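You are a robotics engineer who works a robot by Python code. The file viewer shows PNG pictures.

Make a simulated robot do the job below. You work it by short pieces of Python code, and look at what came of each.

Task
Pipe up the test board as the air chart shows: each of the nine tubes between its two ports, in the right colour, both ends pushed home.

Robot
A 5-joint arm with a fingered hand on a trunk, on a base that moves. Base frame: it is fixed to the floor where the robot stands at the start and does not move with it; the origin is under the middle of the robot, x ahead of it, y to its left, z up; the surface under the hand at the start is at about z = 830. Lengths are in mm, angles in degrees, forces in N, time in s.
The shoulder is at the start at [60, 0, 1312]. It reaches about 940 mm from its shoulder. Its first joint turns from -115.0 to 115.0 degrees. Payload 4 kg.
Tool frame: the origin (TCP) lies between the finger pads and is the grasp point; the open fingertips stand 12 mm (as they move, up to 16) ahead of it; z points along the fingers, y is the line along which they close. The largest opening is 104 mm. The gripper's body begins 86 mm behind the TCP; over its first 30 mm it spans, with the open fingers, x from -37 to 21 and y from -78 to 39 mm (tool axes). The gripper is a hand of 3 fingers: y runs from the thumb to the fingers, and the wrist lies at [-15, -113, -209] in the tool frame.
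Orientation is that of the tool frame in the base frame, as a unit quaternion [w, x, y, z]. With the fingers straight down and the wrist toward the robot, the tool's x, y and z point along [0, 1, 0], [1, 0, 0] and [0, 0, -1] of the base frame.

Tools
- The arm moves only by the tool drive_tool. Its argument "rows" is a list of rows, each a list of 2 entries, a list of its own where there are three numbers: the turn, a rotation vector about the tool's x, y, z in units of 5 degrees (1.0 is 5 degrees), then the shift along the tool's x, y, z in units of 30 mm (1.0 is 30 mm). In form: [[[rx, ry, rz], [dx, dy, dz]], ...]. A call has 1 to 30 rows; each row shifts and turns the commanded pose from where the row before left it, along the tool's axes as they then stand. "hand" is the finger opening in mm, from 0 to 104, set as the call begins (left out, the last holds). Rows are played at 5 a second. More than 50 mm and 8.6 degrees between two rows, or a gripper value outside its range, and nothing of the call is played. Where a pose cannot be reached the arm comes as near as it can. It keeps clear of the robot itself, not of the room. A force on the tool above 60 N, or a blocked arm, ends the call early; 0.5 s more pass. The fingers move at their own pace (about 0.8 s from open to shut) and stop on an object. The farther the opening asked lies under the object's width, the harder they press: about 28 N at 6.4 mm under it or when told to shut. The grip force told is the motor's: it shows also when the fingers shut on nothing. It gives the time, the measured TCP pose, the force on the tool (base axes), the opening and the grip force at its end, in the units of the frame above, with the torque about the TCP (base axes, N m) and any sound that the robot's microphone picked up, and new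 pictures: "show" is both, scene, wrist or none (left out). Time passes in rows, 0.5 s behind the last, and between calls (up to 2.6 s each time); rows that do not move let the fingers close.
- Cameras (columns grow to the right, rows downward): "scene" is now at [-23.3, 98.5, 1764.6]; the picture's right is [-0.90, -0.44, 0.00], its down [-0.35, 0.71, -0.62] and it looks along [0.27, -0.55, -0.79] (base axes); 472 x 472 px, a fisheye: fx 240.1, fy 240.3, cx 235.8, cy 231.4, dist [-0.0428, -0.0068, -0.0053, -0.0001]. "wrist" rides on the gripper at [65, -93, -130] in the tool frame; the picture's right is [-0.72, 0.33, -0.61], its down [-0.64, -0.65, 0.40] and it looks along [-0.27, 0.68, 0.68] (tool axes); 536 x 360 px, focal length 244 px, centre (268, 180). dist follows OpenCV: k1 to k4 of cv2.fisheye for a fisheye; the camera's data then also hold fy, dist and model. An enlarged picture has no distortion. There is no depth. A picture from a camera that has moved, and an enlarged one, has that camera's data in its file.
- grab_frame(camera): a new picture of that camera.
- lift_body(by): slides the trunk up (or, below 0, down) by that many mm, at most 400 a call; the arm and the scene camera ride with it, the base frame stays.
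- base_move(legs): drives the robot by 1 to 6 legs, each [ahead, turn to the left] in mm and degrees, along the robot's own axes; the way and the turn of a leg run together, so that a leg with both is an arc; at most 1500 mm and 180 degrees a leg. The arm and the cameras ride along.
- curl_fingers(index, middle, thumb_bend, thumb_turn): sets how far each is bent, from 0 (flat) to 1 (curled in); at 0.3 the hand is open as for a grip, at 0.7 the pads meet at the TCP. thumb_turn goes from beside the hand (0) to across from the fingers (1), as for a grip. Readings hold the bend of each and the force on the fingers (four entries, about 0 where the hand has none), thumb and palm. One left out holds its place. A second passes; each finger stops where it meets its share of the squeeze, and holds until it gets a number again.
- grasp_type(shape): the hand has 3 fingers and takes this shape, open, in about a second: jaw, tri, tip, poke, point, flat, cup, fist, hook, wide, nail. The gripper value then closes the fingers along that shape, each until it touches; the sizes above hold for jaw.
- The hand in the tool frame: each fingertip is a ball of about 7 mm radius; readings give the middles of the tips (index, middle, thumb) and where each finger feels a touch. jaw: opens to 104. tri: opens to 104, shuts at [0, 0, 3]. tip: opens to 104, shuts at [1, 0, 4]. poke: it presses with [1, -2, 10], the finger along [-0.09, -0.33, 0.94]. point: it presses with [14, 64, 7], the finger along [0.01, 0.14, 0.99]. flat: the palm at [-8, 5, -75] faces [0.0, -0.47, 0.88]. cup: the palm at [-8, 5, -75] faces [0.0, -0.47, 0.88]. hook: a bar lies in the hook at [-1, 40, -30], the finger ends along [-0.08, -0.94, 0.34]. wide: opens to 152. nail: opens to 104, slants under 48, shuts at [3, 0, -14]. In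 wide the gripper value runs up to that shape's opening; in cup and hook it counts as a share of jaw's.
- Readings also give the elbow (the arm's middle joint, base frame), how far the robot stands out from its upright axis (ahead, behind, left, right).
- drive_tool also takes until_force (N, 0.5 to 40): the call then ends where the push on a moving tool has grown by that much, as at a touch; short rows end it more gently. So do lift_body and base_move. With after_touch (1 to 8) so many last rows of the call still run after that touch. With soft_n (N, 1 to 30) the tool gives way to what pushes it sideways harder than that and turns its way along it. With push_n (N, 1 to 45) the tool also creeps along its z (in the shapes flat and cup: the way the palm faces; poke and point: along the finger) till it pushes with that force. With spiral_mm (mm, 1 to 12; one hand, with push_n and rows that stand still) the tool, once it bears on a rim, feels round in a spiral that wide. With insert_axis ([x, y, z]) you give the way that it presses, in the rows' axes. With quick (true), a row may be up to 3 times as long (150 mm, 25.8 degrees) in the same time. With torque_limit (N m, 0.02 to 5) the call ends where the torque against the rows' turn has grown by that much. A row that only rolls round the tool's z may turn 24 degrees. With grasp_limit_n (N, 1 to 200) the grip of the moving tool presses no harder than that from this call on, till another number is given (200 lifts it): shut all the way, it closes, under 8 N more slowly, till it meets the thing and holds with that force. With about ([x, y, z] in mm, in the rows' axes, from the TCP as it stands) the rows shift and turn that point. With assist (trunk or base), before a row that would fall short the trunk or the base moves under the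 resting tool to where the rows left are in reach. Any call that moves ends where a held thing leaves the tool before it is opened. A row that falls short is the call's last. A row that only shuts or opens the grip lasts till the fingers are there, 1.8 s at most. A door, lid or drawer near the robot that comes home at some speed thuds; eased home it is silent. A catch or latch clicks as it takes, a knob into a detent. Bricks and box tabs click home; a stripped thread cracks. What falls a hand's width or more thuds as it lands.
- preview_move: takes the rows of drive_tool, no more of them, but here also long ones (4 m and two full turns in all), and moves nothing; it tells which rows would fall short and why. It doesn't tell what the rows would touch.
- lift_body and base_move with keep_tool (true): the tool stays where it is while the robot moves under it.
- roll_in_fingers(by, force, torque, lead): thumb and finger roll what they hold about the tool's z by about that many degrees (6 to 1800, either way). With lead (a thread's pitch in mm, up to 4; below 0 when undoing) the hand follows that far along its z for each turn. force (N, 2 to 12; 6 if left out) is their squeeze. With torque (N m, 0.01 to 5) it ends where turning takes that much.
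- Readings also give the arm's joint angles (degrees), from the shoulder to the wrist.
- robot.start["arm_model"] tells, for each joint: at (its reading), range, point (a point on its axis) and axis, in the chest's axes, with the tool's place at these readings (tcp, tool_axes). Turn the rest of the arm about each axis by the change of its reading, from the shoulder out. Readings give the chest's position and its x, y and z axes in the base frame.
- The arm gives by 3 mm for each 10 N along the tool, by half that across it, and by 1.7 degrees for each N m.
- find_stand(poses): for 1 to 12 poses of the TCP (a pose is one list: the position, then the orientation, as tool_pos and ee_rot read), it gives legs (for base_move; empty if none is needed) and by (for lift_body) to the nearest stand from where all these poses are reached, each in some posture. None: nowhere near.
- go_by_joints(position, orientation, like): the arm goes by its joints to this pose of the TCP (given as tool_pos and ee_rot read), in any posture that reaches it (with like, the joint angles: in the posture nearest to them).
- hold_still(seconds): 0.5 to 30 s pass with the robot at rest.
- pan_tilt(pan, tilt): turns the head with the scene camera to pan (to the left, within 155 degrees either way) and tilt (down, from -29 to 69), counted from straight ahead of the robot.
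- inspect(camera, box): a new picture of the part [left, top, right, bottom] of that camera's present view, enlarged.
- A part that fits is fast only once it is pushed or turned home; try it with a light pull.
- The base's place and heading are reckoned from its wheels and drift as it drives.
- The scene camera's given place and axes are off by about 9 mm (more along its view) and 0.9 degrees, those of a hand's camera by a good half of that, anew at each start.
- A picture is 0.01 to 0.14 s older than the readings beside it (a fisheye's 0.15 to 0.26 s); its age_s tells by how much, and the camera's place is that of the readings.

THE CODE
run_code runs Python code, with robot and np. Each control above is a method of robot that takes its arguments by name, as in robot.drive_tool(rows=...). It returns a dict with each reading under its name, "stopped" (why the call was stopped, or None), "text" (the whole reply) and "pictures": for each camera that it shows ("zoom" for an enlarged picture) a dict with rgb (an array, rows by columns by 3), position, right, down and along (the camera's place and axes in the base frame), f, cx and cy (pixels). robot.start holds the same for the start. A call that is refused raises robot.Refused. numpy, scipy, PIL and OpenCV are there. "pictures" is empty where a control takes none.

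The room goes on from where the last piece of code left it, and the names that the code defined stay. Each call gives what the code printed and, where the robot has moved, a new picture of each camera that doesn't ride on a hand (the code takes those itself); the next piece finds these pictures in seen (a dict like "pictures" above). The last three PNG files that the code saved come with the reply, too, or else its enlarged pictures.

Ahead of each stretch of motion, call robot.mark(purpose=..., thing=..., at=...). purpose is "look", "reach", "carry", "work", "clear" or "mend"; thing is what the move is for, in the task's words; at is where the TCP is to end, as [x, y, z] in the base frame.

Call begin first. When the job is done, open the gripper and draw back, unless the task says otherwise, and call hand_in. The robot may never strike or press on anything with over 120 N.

Request:
begin()

```text
The code runs in /workdir/runs/start0.
clock: 0.0
tool_pos: [590.9, 22.0, 1019.4]
ee_rot: [-0.002, 0.706, 0.709, 0.003]
wrist_force: [0.3, 0.6, -0.7]
ft_torque: [0.0, -0.01, 0.02]
finger_gap: 103.6
grip_force: 0.2
shape: jaw
bend: [0.3, 0.3, 0.3, 0.97]
finger forces: [0.1, 0.0, 0.0, 0.1, 0.1, 0.1]
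fingertips: [[5.5, 57.6, 2.7], [-10.9, 58.9, 4.1], [0.3, -58.7, 1.6]]
joint angles: [-0.6, 40.9, 0.0, 117.1, 0.0, -15.0, 0.5]
elbow: [313.6, 3.2, 1545.4]
trunk travel left (down, up): [-825.0, 165.0]
robot x, y, heading: [-1.3, 0.7, -0.2]
stands out: [668.0, 286.0, 326.0, 326.0]
chest position: [-0.9, 0.5, 1310.8]
chest axes: [[1.0, 0.0, 0.0], [0.0, 1.0, -0.0001], [0.0, 0.0001, 1.0]]
head pan, tilt: [-63.8, 52.0]
at 0 s; pictures: scene
```

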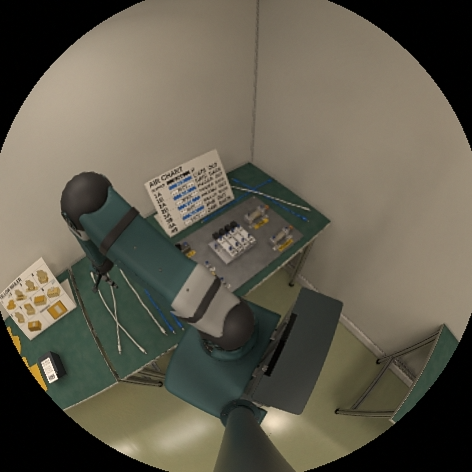

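```python
print(robot.start.keys())
for k,v in robot.start.items():
    if k!='pictures': print(k, v)
from PIL import Image
def save(p,name,scale=1):
    im=Image.fromarray(np.asarray(p['rgb']).astype('uint8'))
    if scale!=1: im=im.resize((int(im.width*scale),int(im.height*scale)),Image.LANCZOS)
    im.save(name)
r=robot.inspect(camera='scene',box=[140,140,245,245]); print(r['text']); print({k:v for k,v in r['pictures']['zoom'].items() if k!='rgb'}, r['pictures']['zoom']['rgb'].shape)
r=robot.inspect(camera='scene',box=[180,170,320,310])
r=robot.inspect(camera='scene',box=[60,230,210,380])
```

```text
dict_keys(['stopped', 'text', 'clock', 'tool_pos', 'ee_rot', 'wrist_force', 'ft_torque', 'finger_gap', 'grip_force', 'shape', 'bend', 'finger forces', 'fingertips', 'joint angles', 'elbow', 'trunk travel left (down, up)', 'robot x, y, heading', 'stands out', 'chest position', 'chest axes', 'head pan, tilt', 'pictures', 'arm_model'])
stopped None
text clock: 0.0
tool_pos: [590.9, 22.0, 1019.4]
ee_rot: [-0.002, 0.706, 0.709, 0.003]
wrist_force: [0.3, 0.6, -0.7]
ft_torque: [0.0, -0.01, 0.02]
finger_gap: 103.6
grip_force: 0.2
shape: jaw
bend: [0.3, 0.3, 0.3, 0.97]
finger forces: [0.1, 0.0, 0.0, 0.1, 0.1, 0.1]
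fingertips: [[5.5, 57.6, 2.7], [-10.9, 58.9, 4.1], [0.3, -58.7, 1.6]]
joint angles: [-0.6, 40.9, 0.0, 117.1, 0.0, -15.0, 0.5]
elbow: [313.6, 3.2, 1545.4]
trunk travel left (down, up): [-825.0, 165.0]
robot x, y, heading: [-1.3, 0.7, -0.2]
stands out: [668.0, 286.0, 326.0, 326.0]
chest position: [-0.9, 0.5, 1310.8]
chest axes: [[1.0, 0.0, 0.0], [0.0, 1.0, -0.0001], [0.0, 0.0001, 1.0]]
head pan, tilt: [-63.8, 52.0]
clock 0.0
tool_pos [590.9, 22.0, 1019.4]
ee_rot [-0.002, 0.706, 0.709, 0.003]
wrist_force [0.3, 0.6, -0.7]
ft_torque [0.0, -0.01, 0.02]
finger_gap 103.6
grip_force 0.2
shape jaw
bend [0.3, 0.3, 0.3, 0.97]
finger forces [0.1, 0.0, 0.0, 0.1, 0.1, 0.1]
fingertips [[5.5, 57.6, 2.7], [-10.9, 58.9, 4.1], [0.3, -58.7, 1.6]]
joint angles [-0.6, 40.9, 0.0, 117.1, 0.0, -15.0, 0.5]
elbow [313.6, 3.2, 1545.4]
trunk travel left (down, up) [-825.0, 165.0]
robot x, y, heading [-1.3, 0.7, -0.2]
stands out [668.0, 286.0, 326.0, 326.0]
chest position [-0.9, 0.5, 1310.8]
chest axes [[1.0, 0.0, 0.0], [0.0, 1.0, -0.0001], [0.0, 0.0001, 1.0]]
head pan, tilt [-63.8, 52.0]
arm_model {'at': [-0.64, 40.94, 0.0, 117.07, 0.0, -15.01, 0.52], 'range': [[-112.0, 112.0], [-18.0, 155.0], [0.0, 0.0], [2.0, 147.0], [0.0, 0.0], [-115.0, 115.0], [-172.0, 172.0]], 'point': [[59.9, -0.1, -99.9], [59.9, -0.1, 0.1], [126.6, 0.6, 77.0], [310.5, 2.7, 232.0], [387.7, 3.6, 140.7], [478.0, 4.6, -82.9], [520.1, 5.1, -138.8]], 'axis': [[0.0, 0.0001, -1.0], [-0.0112, 0.9999, 0.0001], [0.0, 0.0, 0.0], [-0.0112, 0.9999, 0.0001], [0.0, 0.0, 0.0], [-0.0112, 0.9999, 0.0001], [0.6018, 0.0068, -0.7986]], 'slides': [False, False, False, False, False, False, False], 'tcp': [591.4, 21.3, -292.0], 'tool_axes': [[-0.0039, 1.0, 0.0056], [1.0, 0.0039, 0.0], [0.0, 0.0056, -1.0]]}
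3.98 times; it has an f, cx and cy of its own
{'position': array([ -23.3,   98.5, 1764.6]), 'right': array([-8.973e-01, -4.415e-01,  1.000e-04]), 'down': array([-0.3479,  0.707 , -0.6158]), 'along': array([ 0.2718, -0.5525, -0.7879]), 'f': 956.5, 'cx': 433.2, 'cy': 413.4, 'age_s': 0.224} (472, 472, 3)
at 0 s; pictures: 002_zoom.png, 003_zoom.png, 004_zoom.png
```

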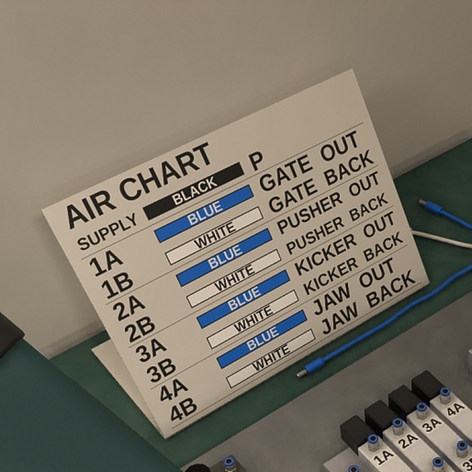

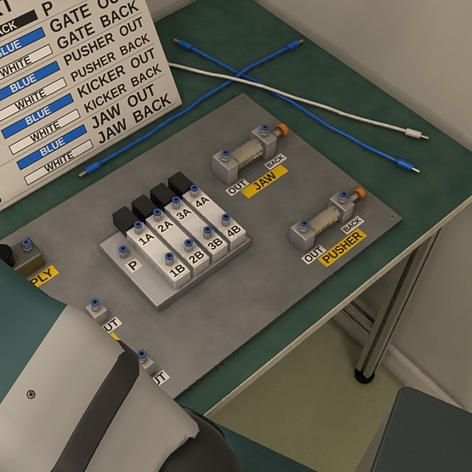

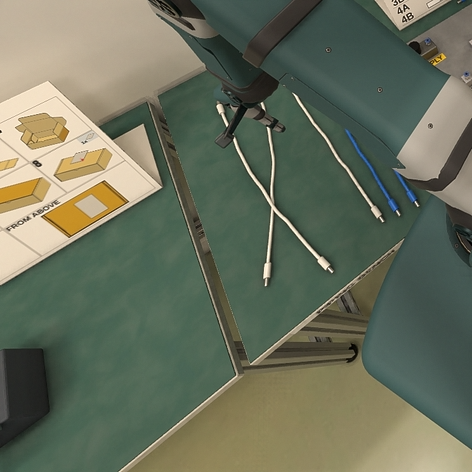

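```python
r=robot.grab_frame(camera='wrist'); w=r['pictures']['wrist']; save(w,'w.png',2)
print({k:v for k,v in w.items() if k!='rgb'})
s=robot.grab_frame(camera='scene')['pictures']['scene']; save(s,'s.png',2)
print({k:v for k,v in s.items() if k!='rgb'})
```

```text
{'position': array([ 497.4,   84.9, 1151.9]), 'right': array([ 0.3274, -0.7223,  0.6092]), 'down': array([-0.6508, -0.6398, -0.4088]), 'along': array([ 0.6851, -0.2626, -0.6796]), 'f': 243.6, 'cx': 268.0, 'cy': 180.0, 'age_s': 0.029}
{'position': array([ -23.3,   98.5, 1764.6]), 'right': array([-8.973e-01, -4.415e-01,  1.000e-04]), 'down': array([-0.3479,  0.707 , -0.6158]), 'along': array([ 0.2718, -0.5525, -0.7879]), 'f': 240.1, 'cx': 235.8, 'cy': 231.4, 'fy': 240.3, 'dist': array([-0.0428, -0.0068, -0.0053, -0.0001]), 'model': 'fisheye', 'age_s': 0.224}
at 0 s; pictures: w.png, s.png
```

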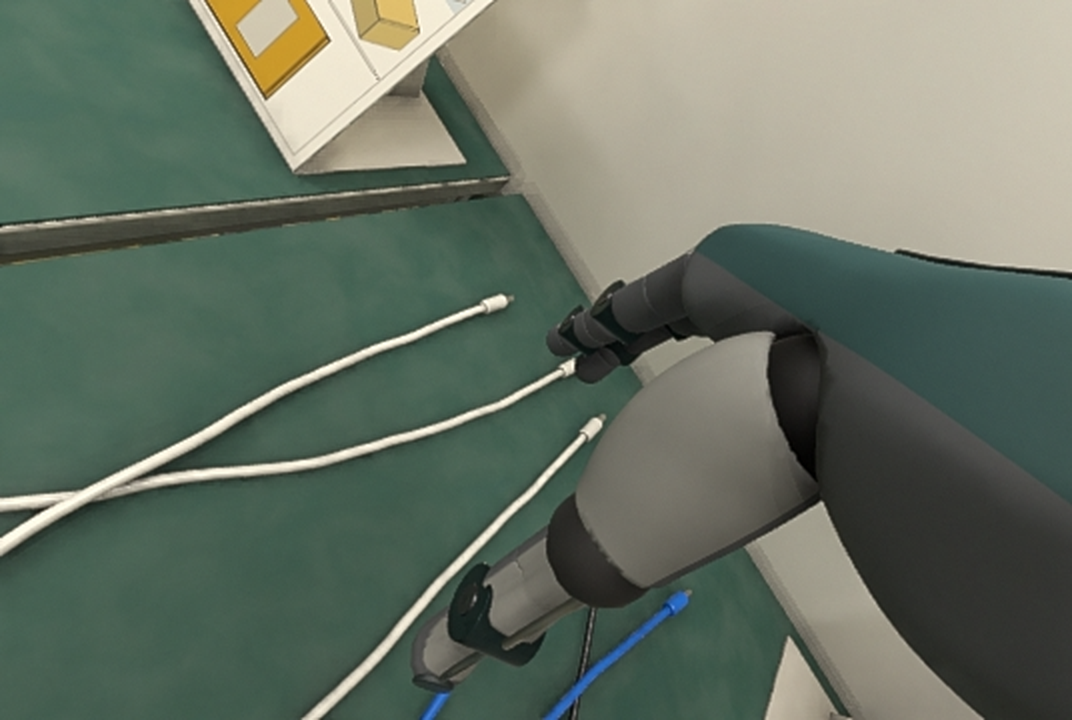

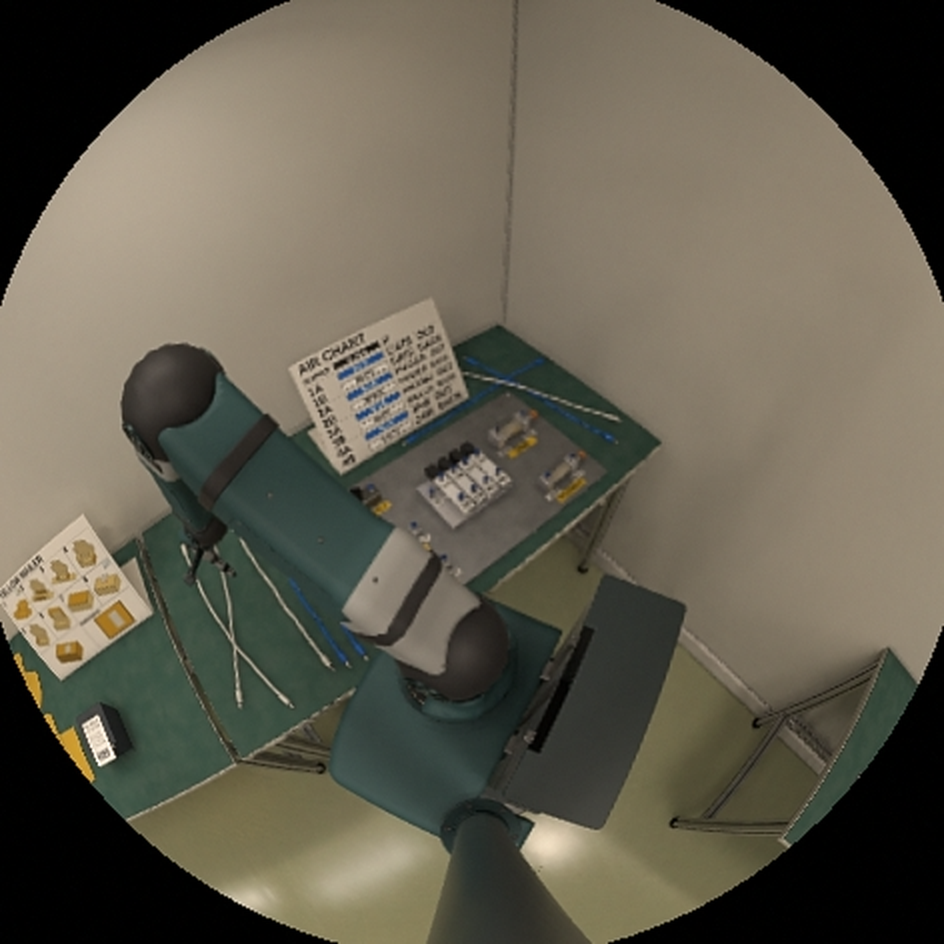

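```python
import cv2
from scipy.spatial.transform import Rotation as Rot
def camR(p): 
    return np.stack([p['right'],p['down'],p['along']],1)
def ray(p,u,v):
    x=(u-p['cx'])/p['f']; y=(v-p['cy'])/p.get('fy',p['f'])
    if p.get('model')=='fisheye':
        td=np.hypot(x,y); k=p['dist']; t=td
        for _ in range(20):
            t=t-(t*(1+k[0]*t**2+k[1]*t**4+k[2]*t**6+k[3]*t**8)-td)/(1+3*k[0]*t**2+5*k[1]*t**4+7*k[2]*t**6+9*k[3]*t**8)
        d=np.array([np.sin(t)*x/td,np.sin(t)*y/td,np.cos(t)])
    else: d=np.array([x,y,1.]); d/=np.linalg.norm(d)
    return camR(p)@d
def hit(p,u,v,z):
    d=ray(p,u,v); o=np.asarray(p['position'],float); return o+d*(z-o[2])/d[2]
def proj(p,P):
    P=np.asarray(P,float); c=(P-p['position'])@camR(p)
    if p.get('model')=='fisheye':
        r=np.hypot(c[...,0],c[...,1]); t=np.arctan2(r,c[...,2]); k=p['dist']
        td=t*(1+k[0]*t**2+k[1]*t**4+k[2]*t**6+k[3]*t**8)
        x=td*c[...,0]/r; y=td*c[...,1]/r
    else: x=c[...,0]/c[...,2]; y=c[...,1]/c[...,2]
    return np.stack([x*p['f']+p['cx'],y*p.get('fy',p['f'])+p['cy']],-1)
def ortho(ps,xr,yr,z,res=1.0,grid=100,name=None):
    xs=np.arange(xr[1],xr[0],-res); ys=np.arange(yr[1],yr[0],-res)
    X,Y=np.meshgrid(xs,ys,indexing='ij'); P=np.stack([X,Y,np.full_like(X,z,dtype=float)],-1)
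    out=np.zeros(X.shape+(3,),'uint8')
    for p in ps:
        uv=proj(p,P).astype('float32'); h,w=p['rgb'].shape[:2]
        im=cv2.remap(np.asarray(p['rgb']).astype('uint8'),uv[...,0],uv[...,1],cv2.INTER_CUBIC)
        m=(uv[...,0]>1)&(uv[...,0]<w-2)&(uv[...,1]>1)&(uv[...,1]<h-2)&(((P-p['position'])@p['along'])>0)
        out[m]=im[m]
    if grid:
        for x in np.arange(np.ceil(xr[0]/grid)*grid,xr[1],grid):
            i=int((xr[1]-x)/res); 
            for y in np.arange(np.ceil(yr[0]/grid)*grid,yr[1],grid):
                j=int((yr[1]-y)/res); cv2.drawMarker(out,(j,i),(255,255,0),cv2.MARKER_CROSS,6,1)
            cv2.putText(out,str(int(x)),(2,i+4),0,0.4,(255,255,0),1)
        for y in np.arange(np.ceil(yr[0]/grid)*grid,yr[1],grid):
            j=int((yr[1]-y)/res); cv2.putText(out,str(int(y)),(j-15,12),0,0.4,(255,255,0),1)
    if name: Image.fromarray(out).save(name)
    return out
def zoom(box,cam='scene'):
    return robot.inspect(camera=cam,box=[int(b) for b in box])['pictures']['zoom']
zs=[zoom([x,y,x+80,y+80]) for x in range(60,330,65) for y in range(150,380,65)]
o=ortho([s]+zs,(150,950),(-1200,300),830,1.0,name='o.png')
```

```text
at 0 s; pictures: o.png
```

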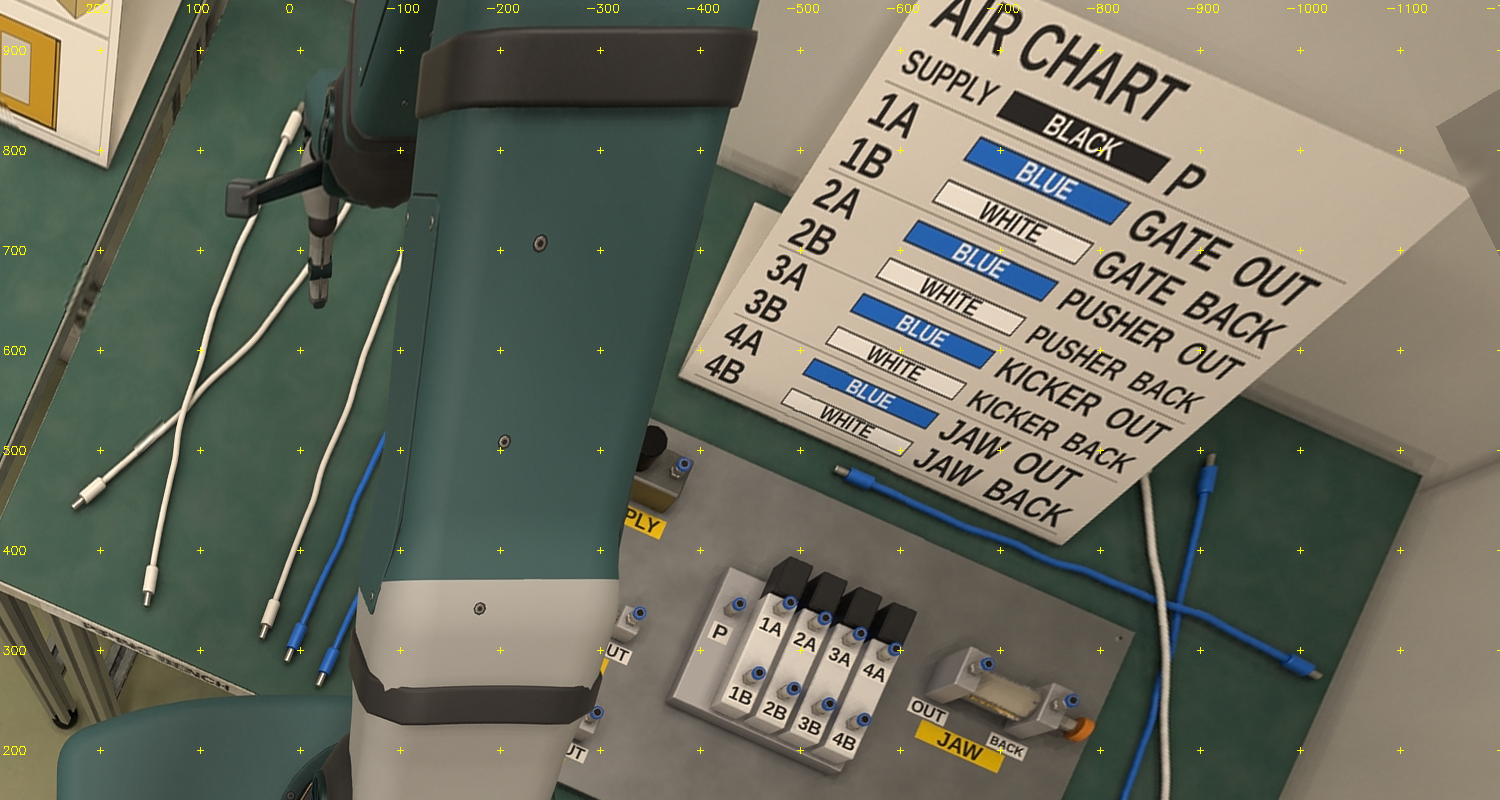

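```python
zs=[zoom([x,y,x+80,y+80]) for x in range(0,340,65) for y in range(130,400,65)]
o=ortho([s]+zs,(-300,950),(-1300,400),830,1.25,name='o.png')
a=zoom([205,215,260,270]); save(a,'a.png',2)
b=zoom([150,310,190,350]); save(b,'b.png',2)
print(a['f'],b['f'])
```

```text
1760.8 1760.8
at 0 s; pictures: o.png, a.png, b.png
```

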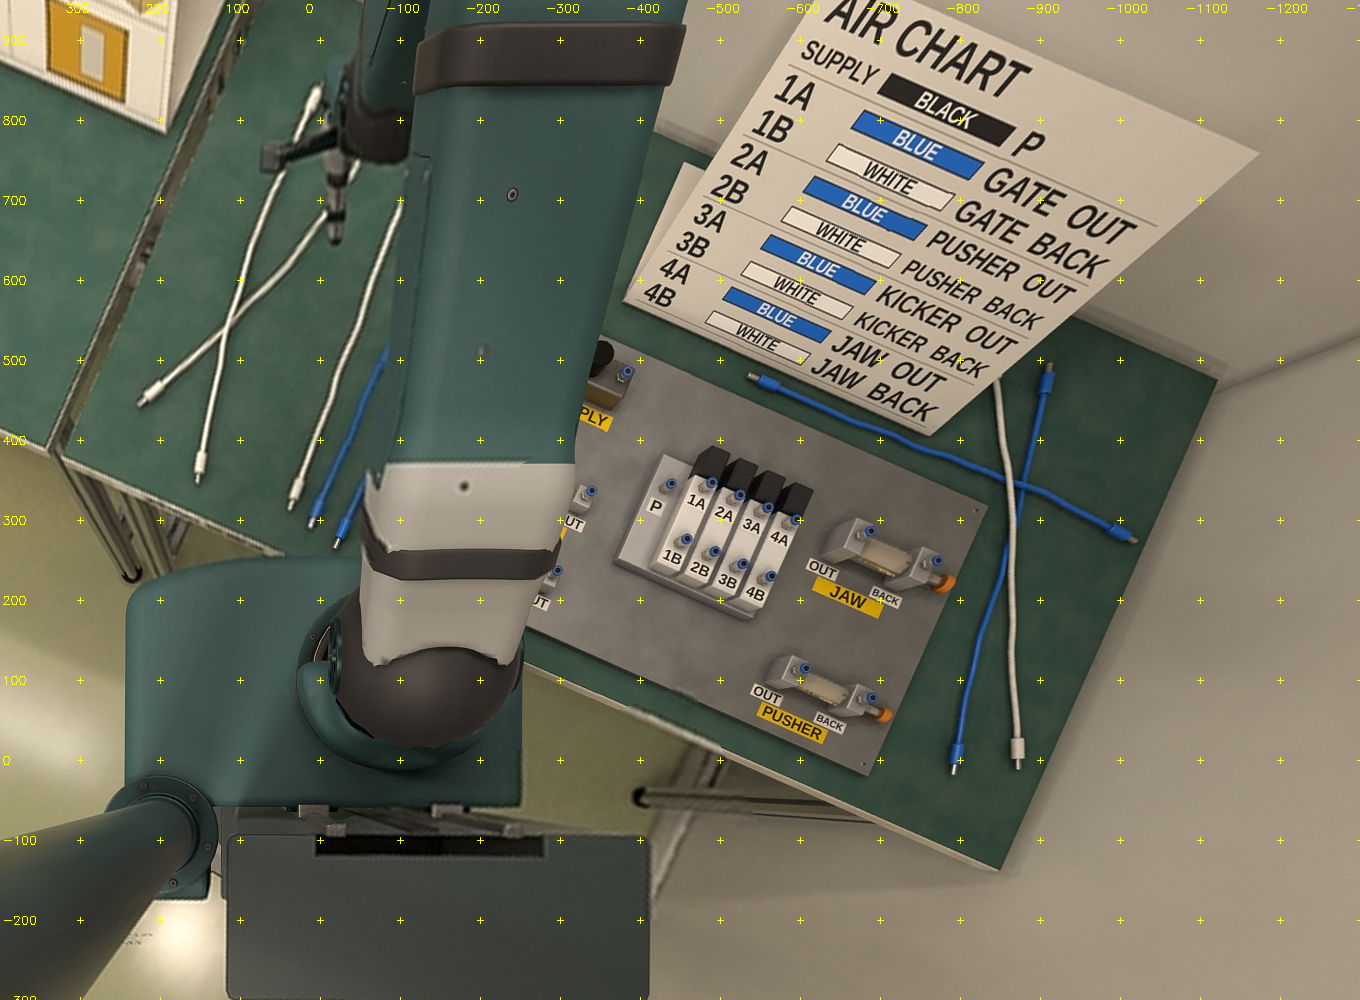

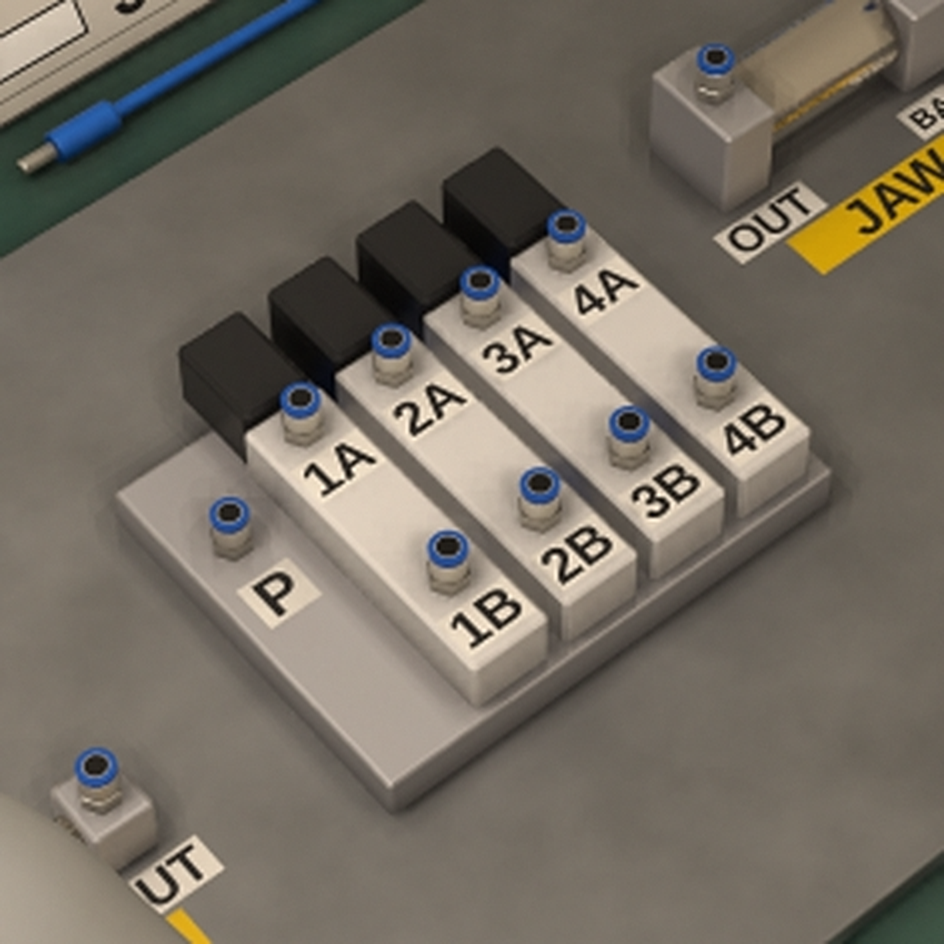

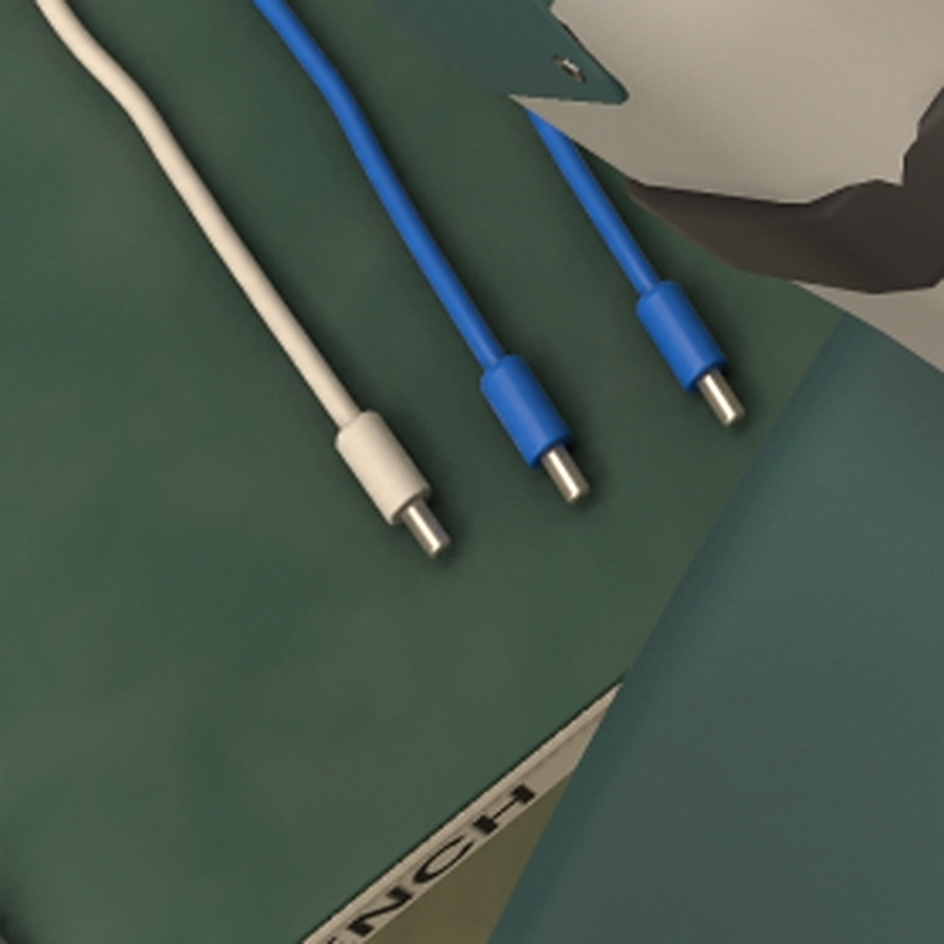

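```python
AM=robot.start['arm_model']
def q2R(q): return Rot.from_quat([q[1],q[2],q[3],q[0]]).as_matrix()
def R2q(R): q=Rot.from_matrix(R).as_quat(); return [q[3],q[0],q[1],q[2]]
JI=[0,1,3,5,6]
A_at=np.array(AM['at'])[JI]; A_pt=np.array(AM['point'])[JI]; A_ax=np.array(AM['axis'])[JI]; A_ax/=np.linalg.norm(A_ax,axis=1)[:,None]
A_rng=np.array(AM['range'])[JI]; A_tcp=np.array(AM['tcp']); A_R=np.array(AM['tool_axes']).T
U_,_,V_=np.linalg.svd(A_R); A_R=U_@V_
def fk_chest(q,pts=False):
    R=np.eye(3); t=np.zeros(3); P=[]
    for i in range(5):
        P.append(R@A_pt[i]+t)
        Ri=Rot.from_rotvec(A_ax[i]*np.radians(q[i]-A_at[i])).as_matrix()
        t=t+R@(A_pt[i]-Ri@A_pt[i]); R=R@Ri
    if pts: return R@A_tcp+t,R@A_R,np.array(P)
    return R@A_tcp+t,R@A_R
p0,R0,P0=fk_chest([0,0,0,0,0],True); print(p0,R0,P0,sep='\n')
print('roll axis in tool',A_R.T@A_ax[4],'wrist in tool',A_R.T@(A_pt[3]-A_tcp),A_R.T@(A_pt[4]-A_tcp))
a=zoom([75,245,125,295]); save(a,'a.png',2)
b=zoom([200,110,380,290],'wrist'); save(b,'b.png',2)
c=zoom([180,230,380,360],'wrist'); save(c,'c.png',2)
```

```text
[ 95.11618055  14.90516157 929.56267619]
[[-9.52963159e-05 -7.98653817e-01  6.01790721e-01]
 [ 9.99999990e-01 -1.37207808e-04 -2.37378605e-05]
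 [ 1.01528718e-04  6.01790713e-01  7.98653822e-01]]
[[ 5.99000000e+01 -1.00000000e-01 -9.99000000e+01]
 [ 5.99001117e+01 -1.00000624e-01  9.99999999e-02]
 [ 9.72578647e+01 -1.16612026e-01  3.39496830e+02]
 [ 5.98466837e+01 -1.60909998e-01  6.94211182e+02]
 [ 5.98633042e+01 -1.45067531e-01  7.64193104e+02]]
roll axis in tool [-1.91798273e-05  6.01821817e-01  7.98630391e-01] wrist in tool [ -15.08642872 -113.46198281 -209.18900096] [ -15.06365925  -71.36096343 -153.28753723]
at 0 s; pictures: a.png, b.png, c.png
```

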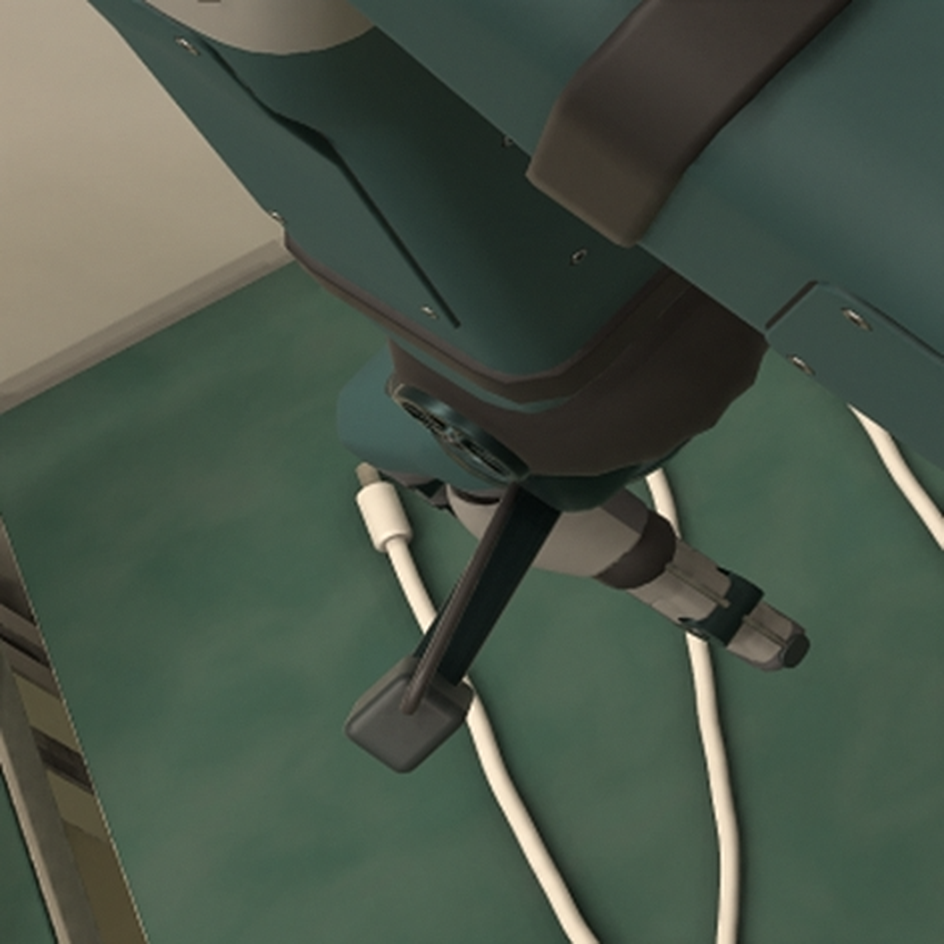

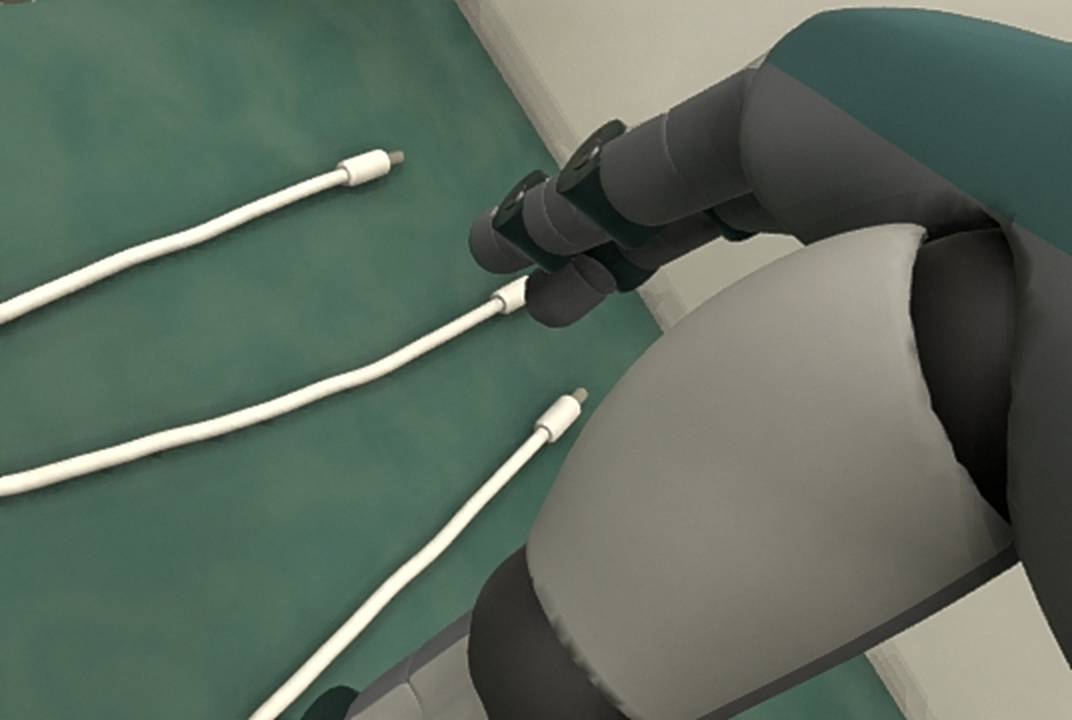

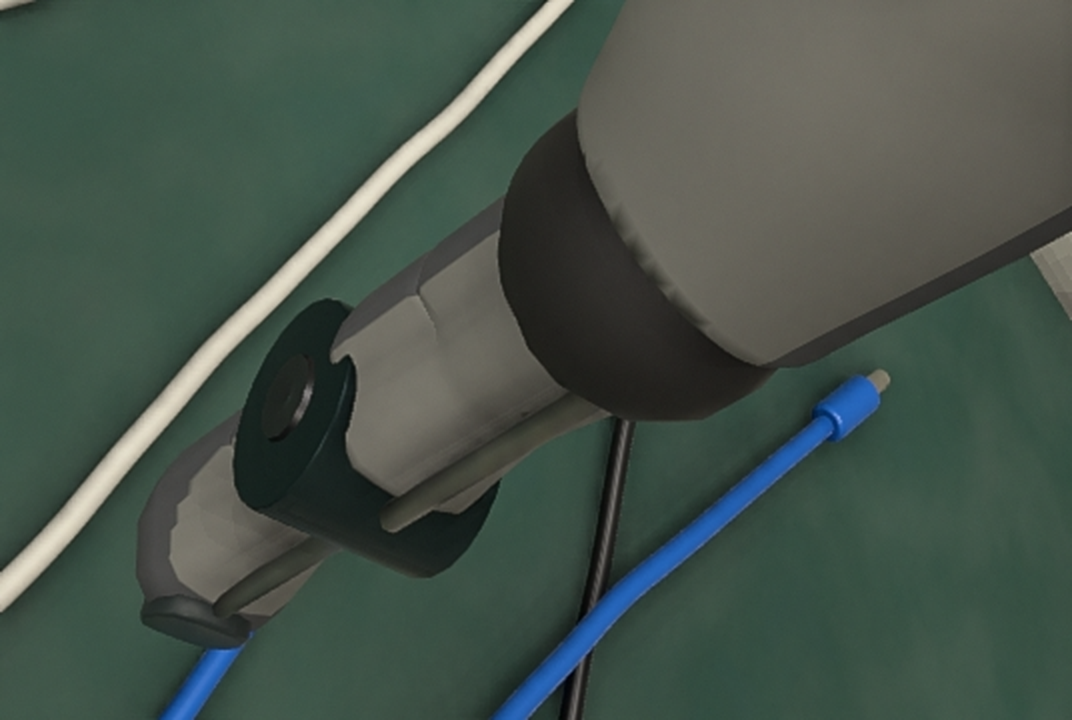

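```python
TH=np.radians(-24.3)
Vv=np.array([np.cos(TH),np.sin(TH),0]); Uu=np.array([np.sin(TH),-np.cos(TH),0])
def W(u,v,z=0): return Uu*u+Vv*v+np.array([0,0,z])
def T(P): P=np.asarray(P,float); return np.stack([P@Uu,P@Vv,P[...,2]],-1)
def orthoT(ps,ur,vr,z,res=1.0,grid=100,name=None):
    vs=np.arange(vr[1],vr[0],-res); us=np.arange(ur[0],ur[1],res)
    Vg,Ug=np.meshgrid(vs,us,indexing='ij'); P=Ug[...,None]*Uu+Vg[...,None]*Vv+np.array([0,0,z])
    out=np.zeros(Vg.shape+(3,),'uint8')
    for p in ps:
        uv=proj(p,P).astype('float32'); h,w=p['rgb'].shape[:2]
        im=cv2.remap(np.asarray(p['rgb']).astype('uint8'),uv[...,0],uv[...,1],cv2.INTER_CUBIC)
        m=(uv[...,0]>1)&(uv[...,0]<w-2)&(uv[...,1]>1)&(uv[...,1]<h-2)&(((P-p['position'])@p['along'])>0)
        out[m]=im[m]
    if grid:
        for v in np.arange(np.ceil(vr[0]/grid)*grid,vr[1],grid):
            i=int(round((vr[1]-v)/res))
            for u in np.arange(np.ceil(ur[0]/grid)*grid,ur[1],grid):
                j=int(round((u-ur[0])/res)); cv2.drawMarker(out,(j,i),(255,255,0),cv2.MARKER_CROSS,6,1)
            cv2.putText(out,str(int(v)),(2,i+4),0,0.4,(255,255,0),1)
        for u in np.arange(np.ceil(ur[0]/grid)*grid,ur[1],grid):
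            j=int(round((u-ur[0])/res)); cv2.putText(out,str(int(u)),(j-15,12),0,0.4,(255,255,0),1)
    if name: Image.fromarray(out).save(name)
    return out
_=orthoT([s]+zs,(-550,950),(150,950),837,1.0,name='o.png')
wz=[zoom([x,y,x+180,y+120],'wrist') for x in range(0,357,118) for y in range(0,241,80)]
_=orthoT([w]+wz,(-550,150),(400,950),837,0.7,name='ow.png')
_=orthoT([s],(-1500,1500),(-1500,1000),0,3,grid=250,name='of.png')
```

```text
at 0 s; pictures: o.png, ow.png, of.png
```

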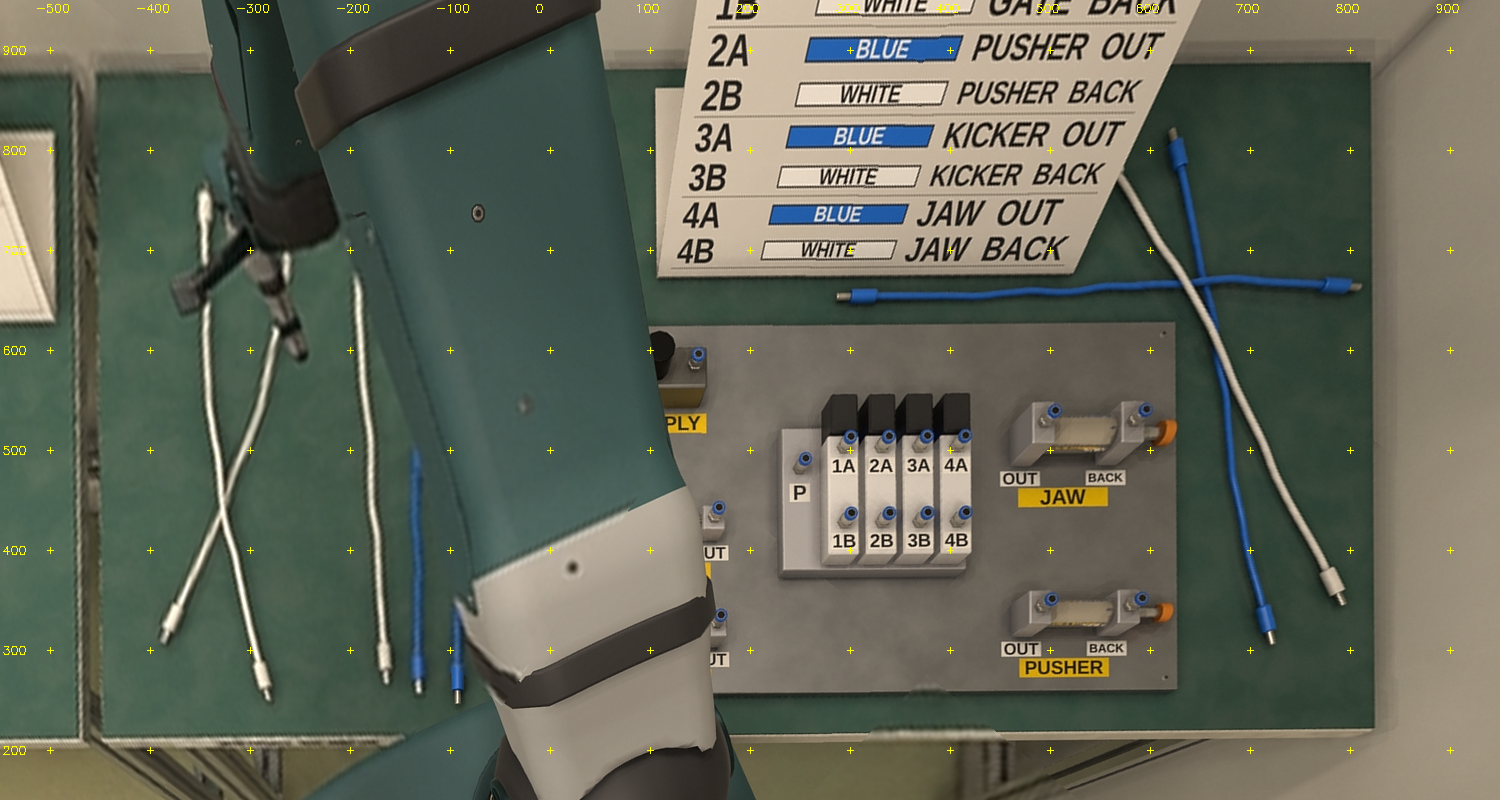

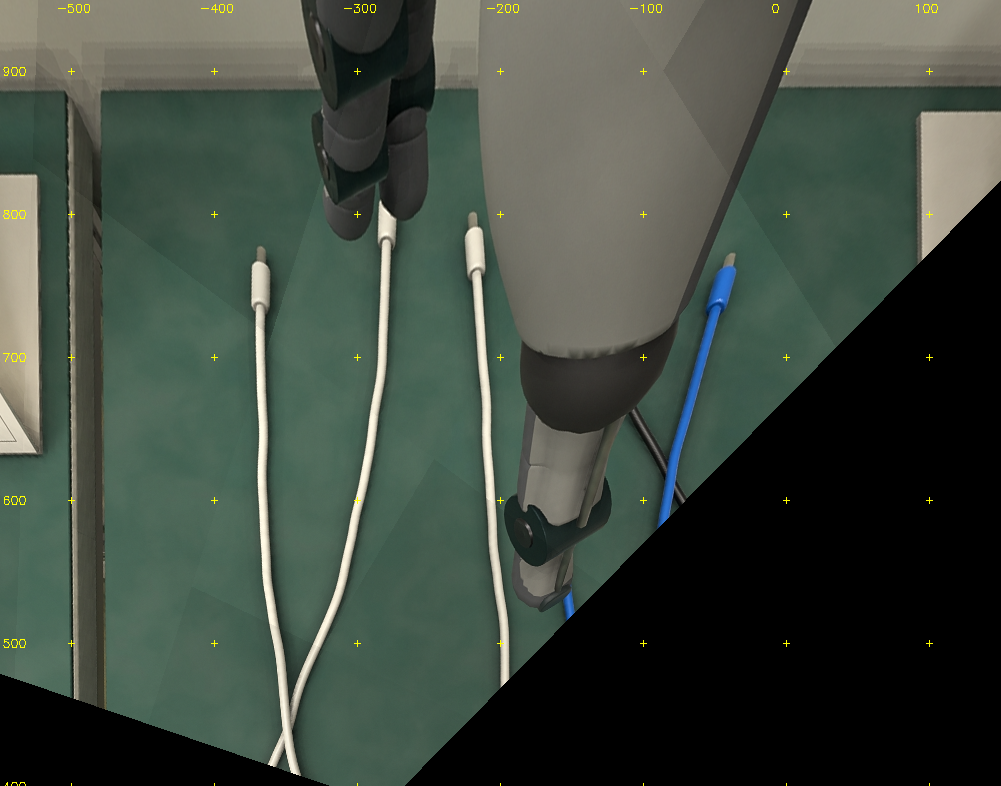

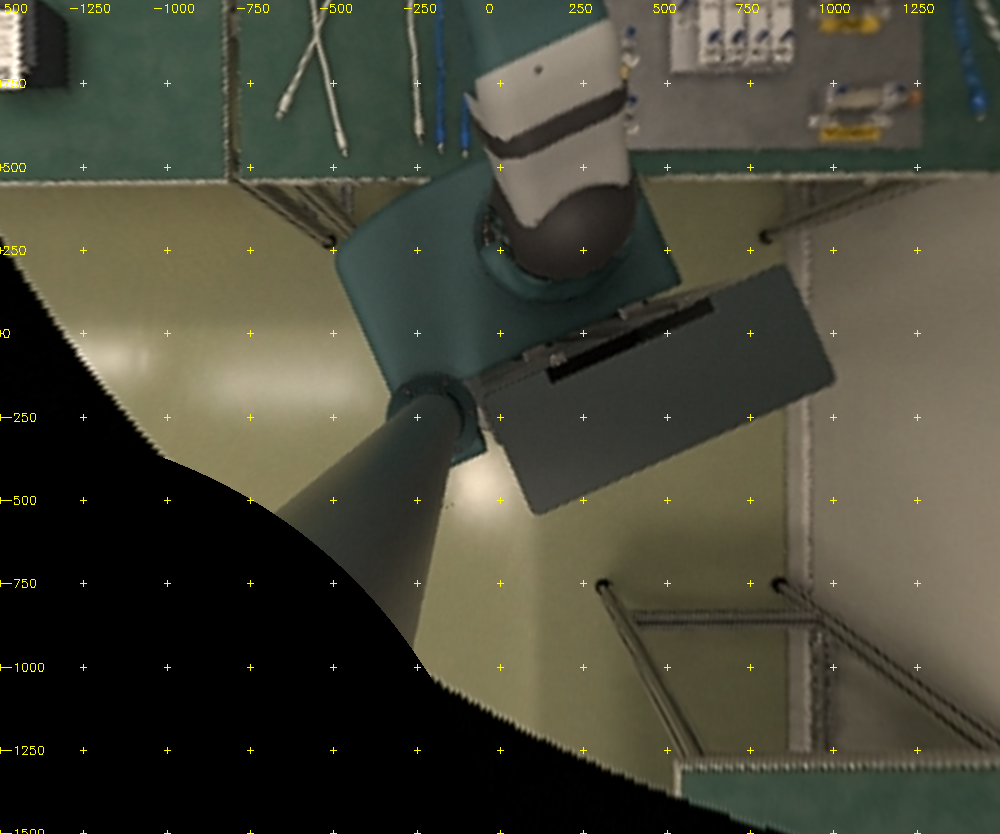

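```python
R00=np.array([[0,-0.79863,0.60182],[1,0,0],[0,0.60182,0.79863]]); WT=np.array([-15.08,-113.46,-209.19]); AX=np.array([0,0.60182,0.79863])
def Rz(a): a=np.radians(a); c,s_=np.cos(a),np.sin(a); return np.array([[c,-s_,0],[s_,c,0],[0,0,1]])
def Ry(a): a=np.radians(a); c,s_=np.cos(a),np.sin(a); return np.array([[c,0,s_],[0,1,0],[-s_,0,c]])
S={}
LOG=[]
def upd(r):
    for k in ['tool_pos','ee_rot','chest position','chest axes','joint angles','robot x, y, heading','fingertips','finger_gap','grip_force','bend','finger forces','wrist_force','ft_torque','clock','head pan, tilt']:
        if k in r: S[k]=np.array(r[k],float)
    S['p']=S['tool_pos']; S['R']=q2R(S['ee_rot']); S['hd']=S['robot x, y, heading'][2]
    C=S['chest axes'].T; S['sh']=S['chest position']+C@np.array([59.9,-0.1,0.1])
    LOG.append({k:np.copy(v) for k,v in S.items()})
    return r
upd(robot.start)
def poseR(p,Th,rho,sh=None):
    sh=S['sh'] if sh is None else sh
    Rl=Ry(Th)@Rz(rho)@R00; o=Rl@(-WT); d=np.asarray(p)[:2]-sh[:2]
    az=np.degrees(np.arctan2(d[1],d[0])-np.arcsin(o[1]/np.linalg.norm(d)))
    return Rz(az)@Rl,az
L1=np.hypot(37.36,339.4); D1=np.degrees(np.arctan2(37.36,339.4)); L2=np.hypot(37.41,354.71); D2=np.degrees(np.arctan2(-37.41,354.71))
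def wrap(a): return (a+180)%360-180
def ik(p,Th,rho,sh=None,hd=None):
    sh=S['sh'] if sh is None else sh; hd=S['hd'] if hd is None else hd
    R,az=poseR(p,Th,rho,sh); Wr=Rz(-az)@(np.asarray(p)+R@WT-sh); x,z=Wr[0],Wr[2]; D=np.hypot(x,z)
    c=(D*D-L1*L1-L2*L2)/(2*L1*L2)
    if abs(c)>1: return None
    e=np.degrees(np.arccos(c)); a1=np.degrees(np.arctan2(x,z)-np.arctan2(L2*np.sin(np.radians(e)),L1+L2*c))
    q2=a1-D1; q4=a1+e-D2-q2
    return np.array([-wrap(az-hd),q2,q4,Th-q2-q4,rho])
def okq(q,m=2): return q is not None and np.all(q>A_rng[:,0]+m) and np.all(q<A_rng[:,1]-m)
def thrho(p=None,R=None):
    p=S['p'] if p is None else p; R=S['R'] if R is None else R
    Wr=p+R@WT-S['sh']; az=np.degrees(np.arctan2(Wr[1],Wr[0])); Rl=Rz(-az)@R; a=Rl@AX
    Th=np.degrees(np.arctan2(a[0],a[2]))%360; M=Ry(-Th)@Rl@R00.T
    return Th,np.degrees(np.arctan2(M[1,0]-M[0,1],M[0,0]+M[1,1])),np.degrees(np.arcsin(a[1]))
def mkrows(poses,p0=None,R0=None):
    p=S['p'] if p0 is None else p0; R=S['R'] if R0 is None else R0; rows=[]
    for pn,Rn in poses:
        rows.append([list(np.degrees(Rot.from_matrix(R.T@Rn).as_rotvec())/5),list(R.T@(pn-p)/30)]); p,R=pn,Rn
    return [[[float(x) for x in a],[float(x) for x in b]] for a,b in rows]
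from scipy.interpolate import PchipInterpolator
def path(way,step=42,astep=7.8,start=None,ease=True):
    # way: list of (p,Th,rho); smooth path through them, on the arm's own manifold
    th,rh,_=thrho(); st=np.r_[S['p'],th,rh] if start is None else start
    X=np.array([st]+[np.r_[a,b,c] for a,b,c in way])
    d=np.maximum(np.linalg.norm(np.diff(X[:,:3],axis=0),axis=1)/step,np.linalg.norm(np.diff(X[:,3:],axis=0),axis=1)/astep)+1e-6
    t=np.r_[0,np.cumsum(d)]; f=PchipInterpolator(t,X); tt=np.linspace(0,t[-1],400); Y=f(tt)
    Rs=Rot.from_matrix([poseR(y[:3],y[3],y[4])[0] for y in Y])
    ds=np.maximum(np.linalg.norm(np.diff(Y[:,:3],axis=0),axis=1)/step,np.degrees((Rs[:-1].inv()*Rs[1:]).magnitude())/astep)+1e-9
    cs=np.r_[0,np.cumsum(ds)]; n=max(1,int(np.ceil(cs[-1])))
    if ease and n>=3:
        wv=np.r_[0.5,np.ones(n-1),0.5]; lv=np.cumsum(wv)/wv.sum()*cs[-1]
    else: lv=np.linspace(0,cs[-1],n+1)[1:]
    Z=f(np.interp(lv,cs,tt))
    return Z,[(y[:3],poseR(y[:3],y[3],y[4])[0]) for y in Z]
def st(r=None):
    th,rh,off=thrho()
    print('t',S['clock'],'uvz',T(S['p']).round(1),'Th %.1f rho %.1f off %.2f'%(th,rh,off),'F',S['wrist_force'],'gap',S['finger_gap'],'grip',S['grip_force'],'sh',T(S['sh']).round(0),'hd %.1f'%(S['hd']+114.3),'q',S['joint angles'][JI], '' if r is None else r['stopped'])
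def go(way,hand=None,step=42,astep=7.8,dry=False,**kw):
    Z,poses=path(way,step,astep)
    qs=[ik(z[:3],z[3],z[4]) for z in Z]
    bad=[i for i,q in enumerate(qs) if not okq(q,1)]
    if bad: print('IK bad at',bad,[None if qs[i] is None else qs[i].round(0) for i in bad[:3]]); 
    rows=mkrows(poses)
    if dry:
        print(len(rows),'rows; q end',None if qs[-1] is None else qs[-1].round(1)); print(robot.preview_move(rows=rows[:30])['text']); return Z
    assert not bad
    nch=int(np.ceil(len(rows)/30)); k=int(np.ceil(len(rows)/nch))
    for i in range(0,len(rows),k):
        a=dict(rows=rows[i:i+k],**kw)
        if hand is not None and i==0: a['hand']=hand
        r=upd(robot.drive_tool(**a))
        if r['stopped']: print(r['text']); break
    st(r); print('  err',(T(S['p'])-T(poses[-1][0])).round(1),'%.2f deg'%np.degrees(Rot.from_matrix(S['R'].T@poses[-1][1]).magnitude()))
    return r
st(); print(ik(S['p'],*thrho()[:2]))
def polar(az,rad,z): return np.array([S['sh'][0],S['sh'][1],0])+W(rad*np.cos(np.radians(az)),rad*np.sin(np.radians(az)),z)
way=[(polar(138,490,1020),143,0),(polar(160,440,1020),143,0)]
go(way,dry=True)
```

```text
t 0.0 uvz [-263.2  529.5 1019.4] Th 142.9 rho 0.5 off 0.09 F [ 0.3  0.6 -0.7] gap 103.6 grip 0.2 sh [ -25.   54. 1311.] hd 114.1 q [ -0.6  40.9 117.1 -15.    0.5] 
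[ -0.86587873  40.88253138 117.06578082 -15.03236446   0.54847235]
11 rows; q end [-43.9  34.3 134.7 -26.    0. ]
every row is in reach
fingertips at the last pose, as now bent (base frame): [[405.0, 359.0, 1017.0], [417.0, 348.0, 1016.0], [324.0, 274.0, 1018.0]]
at 0 s; pictures: scene
```

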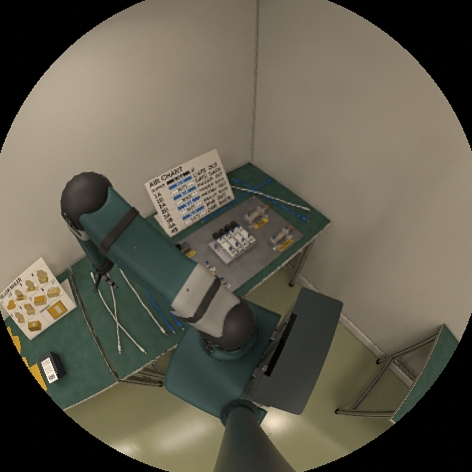

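```python
VIEWS=[]
def keep(p,cam,tag):
    p=dict(p); p['cam']=cam; p['tag']=tag; p['S']={k:np.copy(v) for k,v in S.items()}; VIEWS.append(p); return p
for z_ in zs: keep(z_,'scene','s0')
for z_ in wz: keep(z_,'wrist','w0')
s0=s; w0=w; zs0=zs; wz0=wz; S0={k:np.copy(v) for k,v in S.items()}
robot.mark(purpose='look',thing='black tube and left cylinders',at=[float(x) for x in way[-1][0]])
r=go(way,hand=40); print(r['text'])
s=robot.grab_frame(camera='scene')['pictures']['scene']
zs=[zoom([x,y,x+66,y+66]) for x in range(60,330,52) for y in range(150,380,52)]
_=orthoT([s]+zs,(-450,650),(180,900),837,0.8,name='o.png')
w=robot.grab_frame(camera='wrist')['pictures']['wrist']; save(w,'w.png',2)
```

```text
t 2.7 uvz [-437.9  203.9 1020.6] Th 142.8 rho -0.1 off 0.02 F [ 0.4  1.4 -0.5] gap 40.8 grip 0.0 sh [ -25.   53. 1311.] hd 114.1 q [-43.7  34.3 134.8 -26.2  -0.2] None
  err [ 0.2 -0.2  0.6] 0.19 deg
clock: 2.7
tool_pos: [366.0, 315.2, 1020.6]
ee_rot: [0.001, 0.392, 0.92, 0.001]
wrist_force: [0.4, 1.4, -0.5]
ft_torque: [0.0, -0.01, -0.01]
finger_gap: 40.8
grip_force: 0.0
shape: jaw
bend: [0.55, 0.55, 0.54, 1.0]
finger forces: [0.1, 0.0, 0.0, 0.0, 0.0, 0.0]
fingertips: [[6.3, 26.4, 4.0], [-11.0, 27.2, 2.9], [0.5, -27.7, 2.6]]
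joint angles: [-43.7, 34.3, 0.0, 134.8, 0.0, -26.2, -0.2]
elbow: [222.0, 153.0, 1570.3]
joints allow a turn about the tool's z of: [0.0, 0.0]
trunk travel left (down, up): [-825.0, 165.0]
robot x, y, heading: [-1.3, 0.7, -0.2]
stands out: [427.0, 286.0, 363.0, 326.0]
chest position: [-1.0, 0.7, 1310.8]
chest axes: [[1.0, 0.0, 0.0], [0.0, 1.0, -0.0002], [0.0, 0.0002, 1.0]]
head pan, tilt: [-63.8, 52.0]
at 3 s; pictures: scene, o.png, w.png
```

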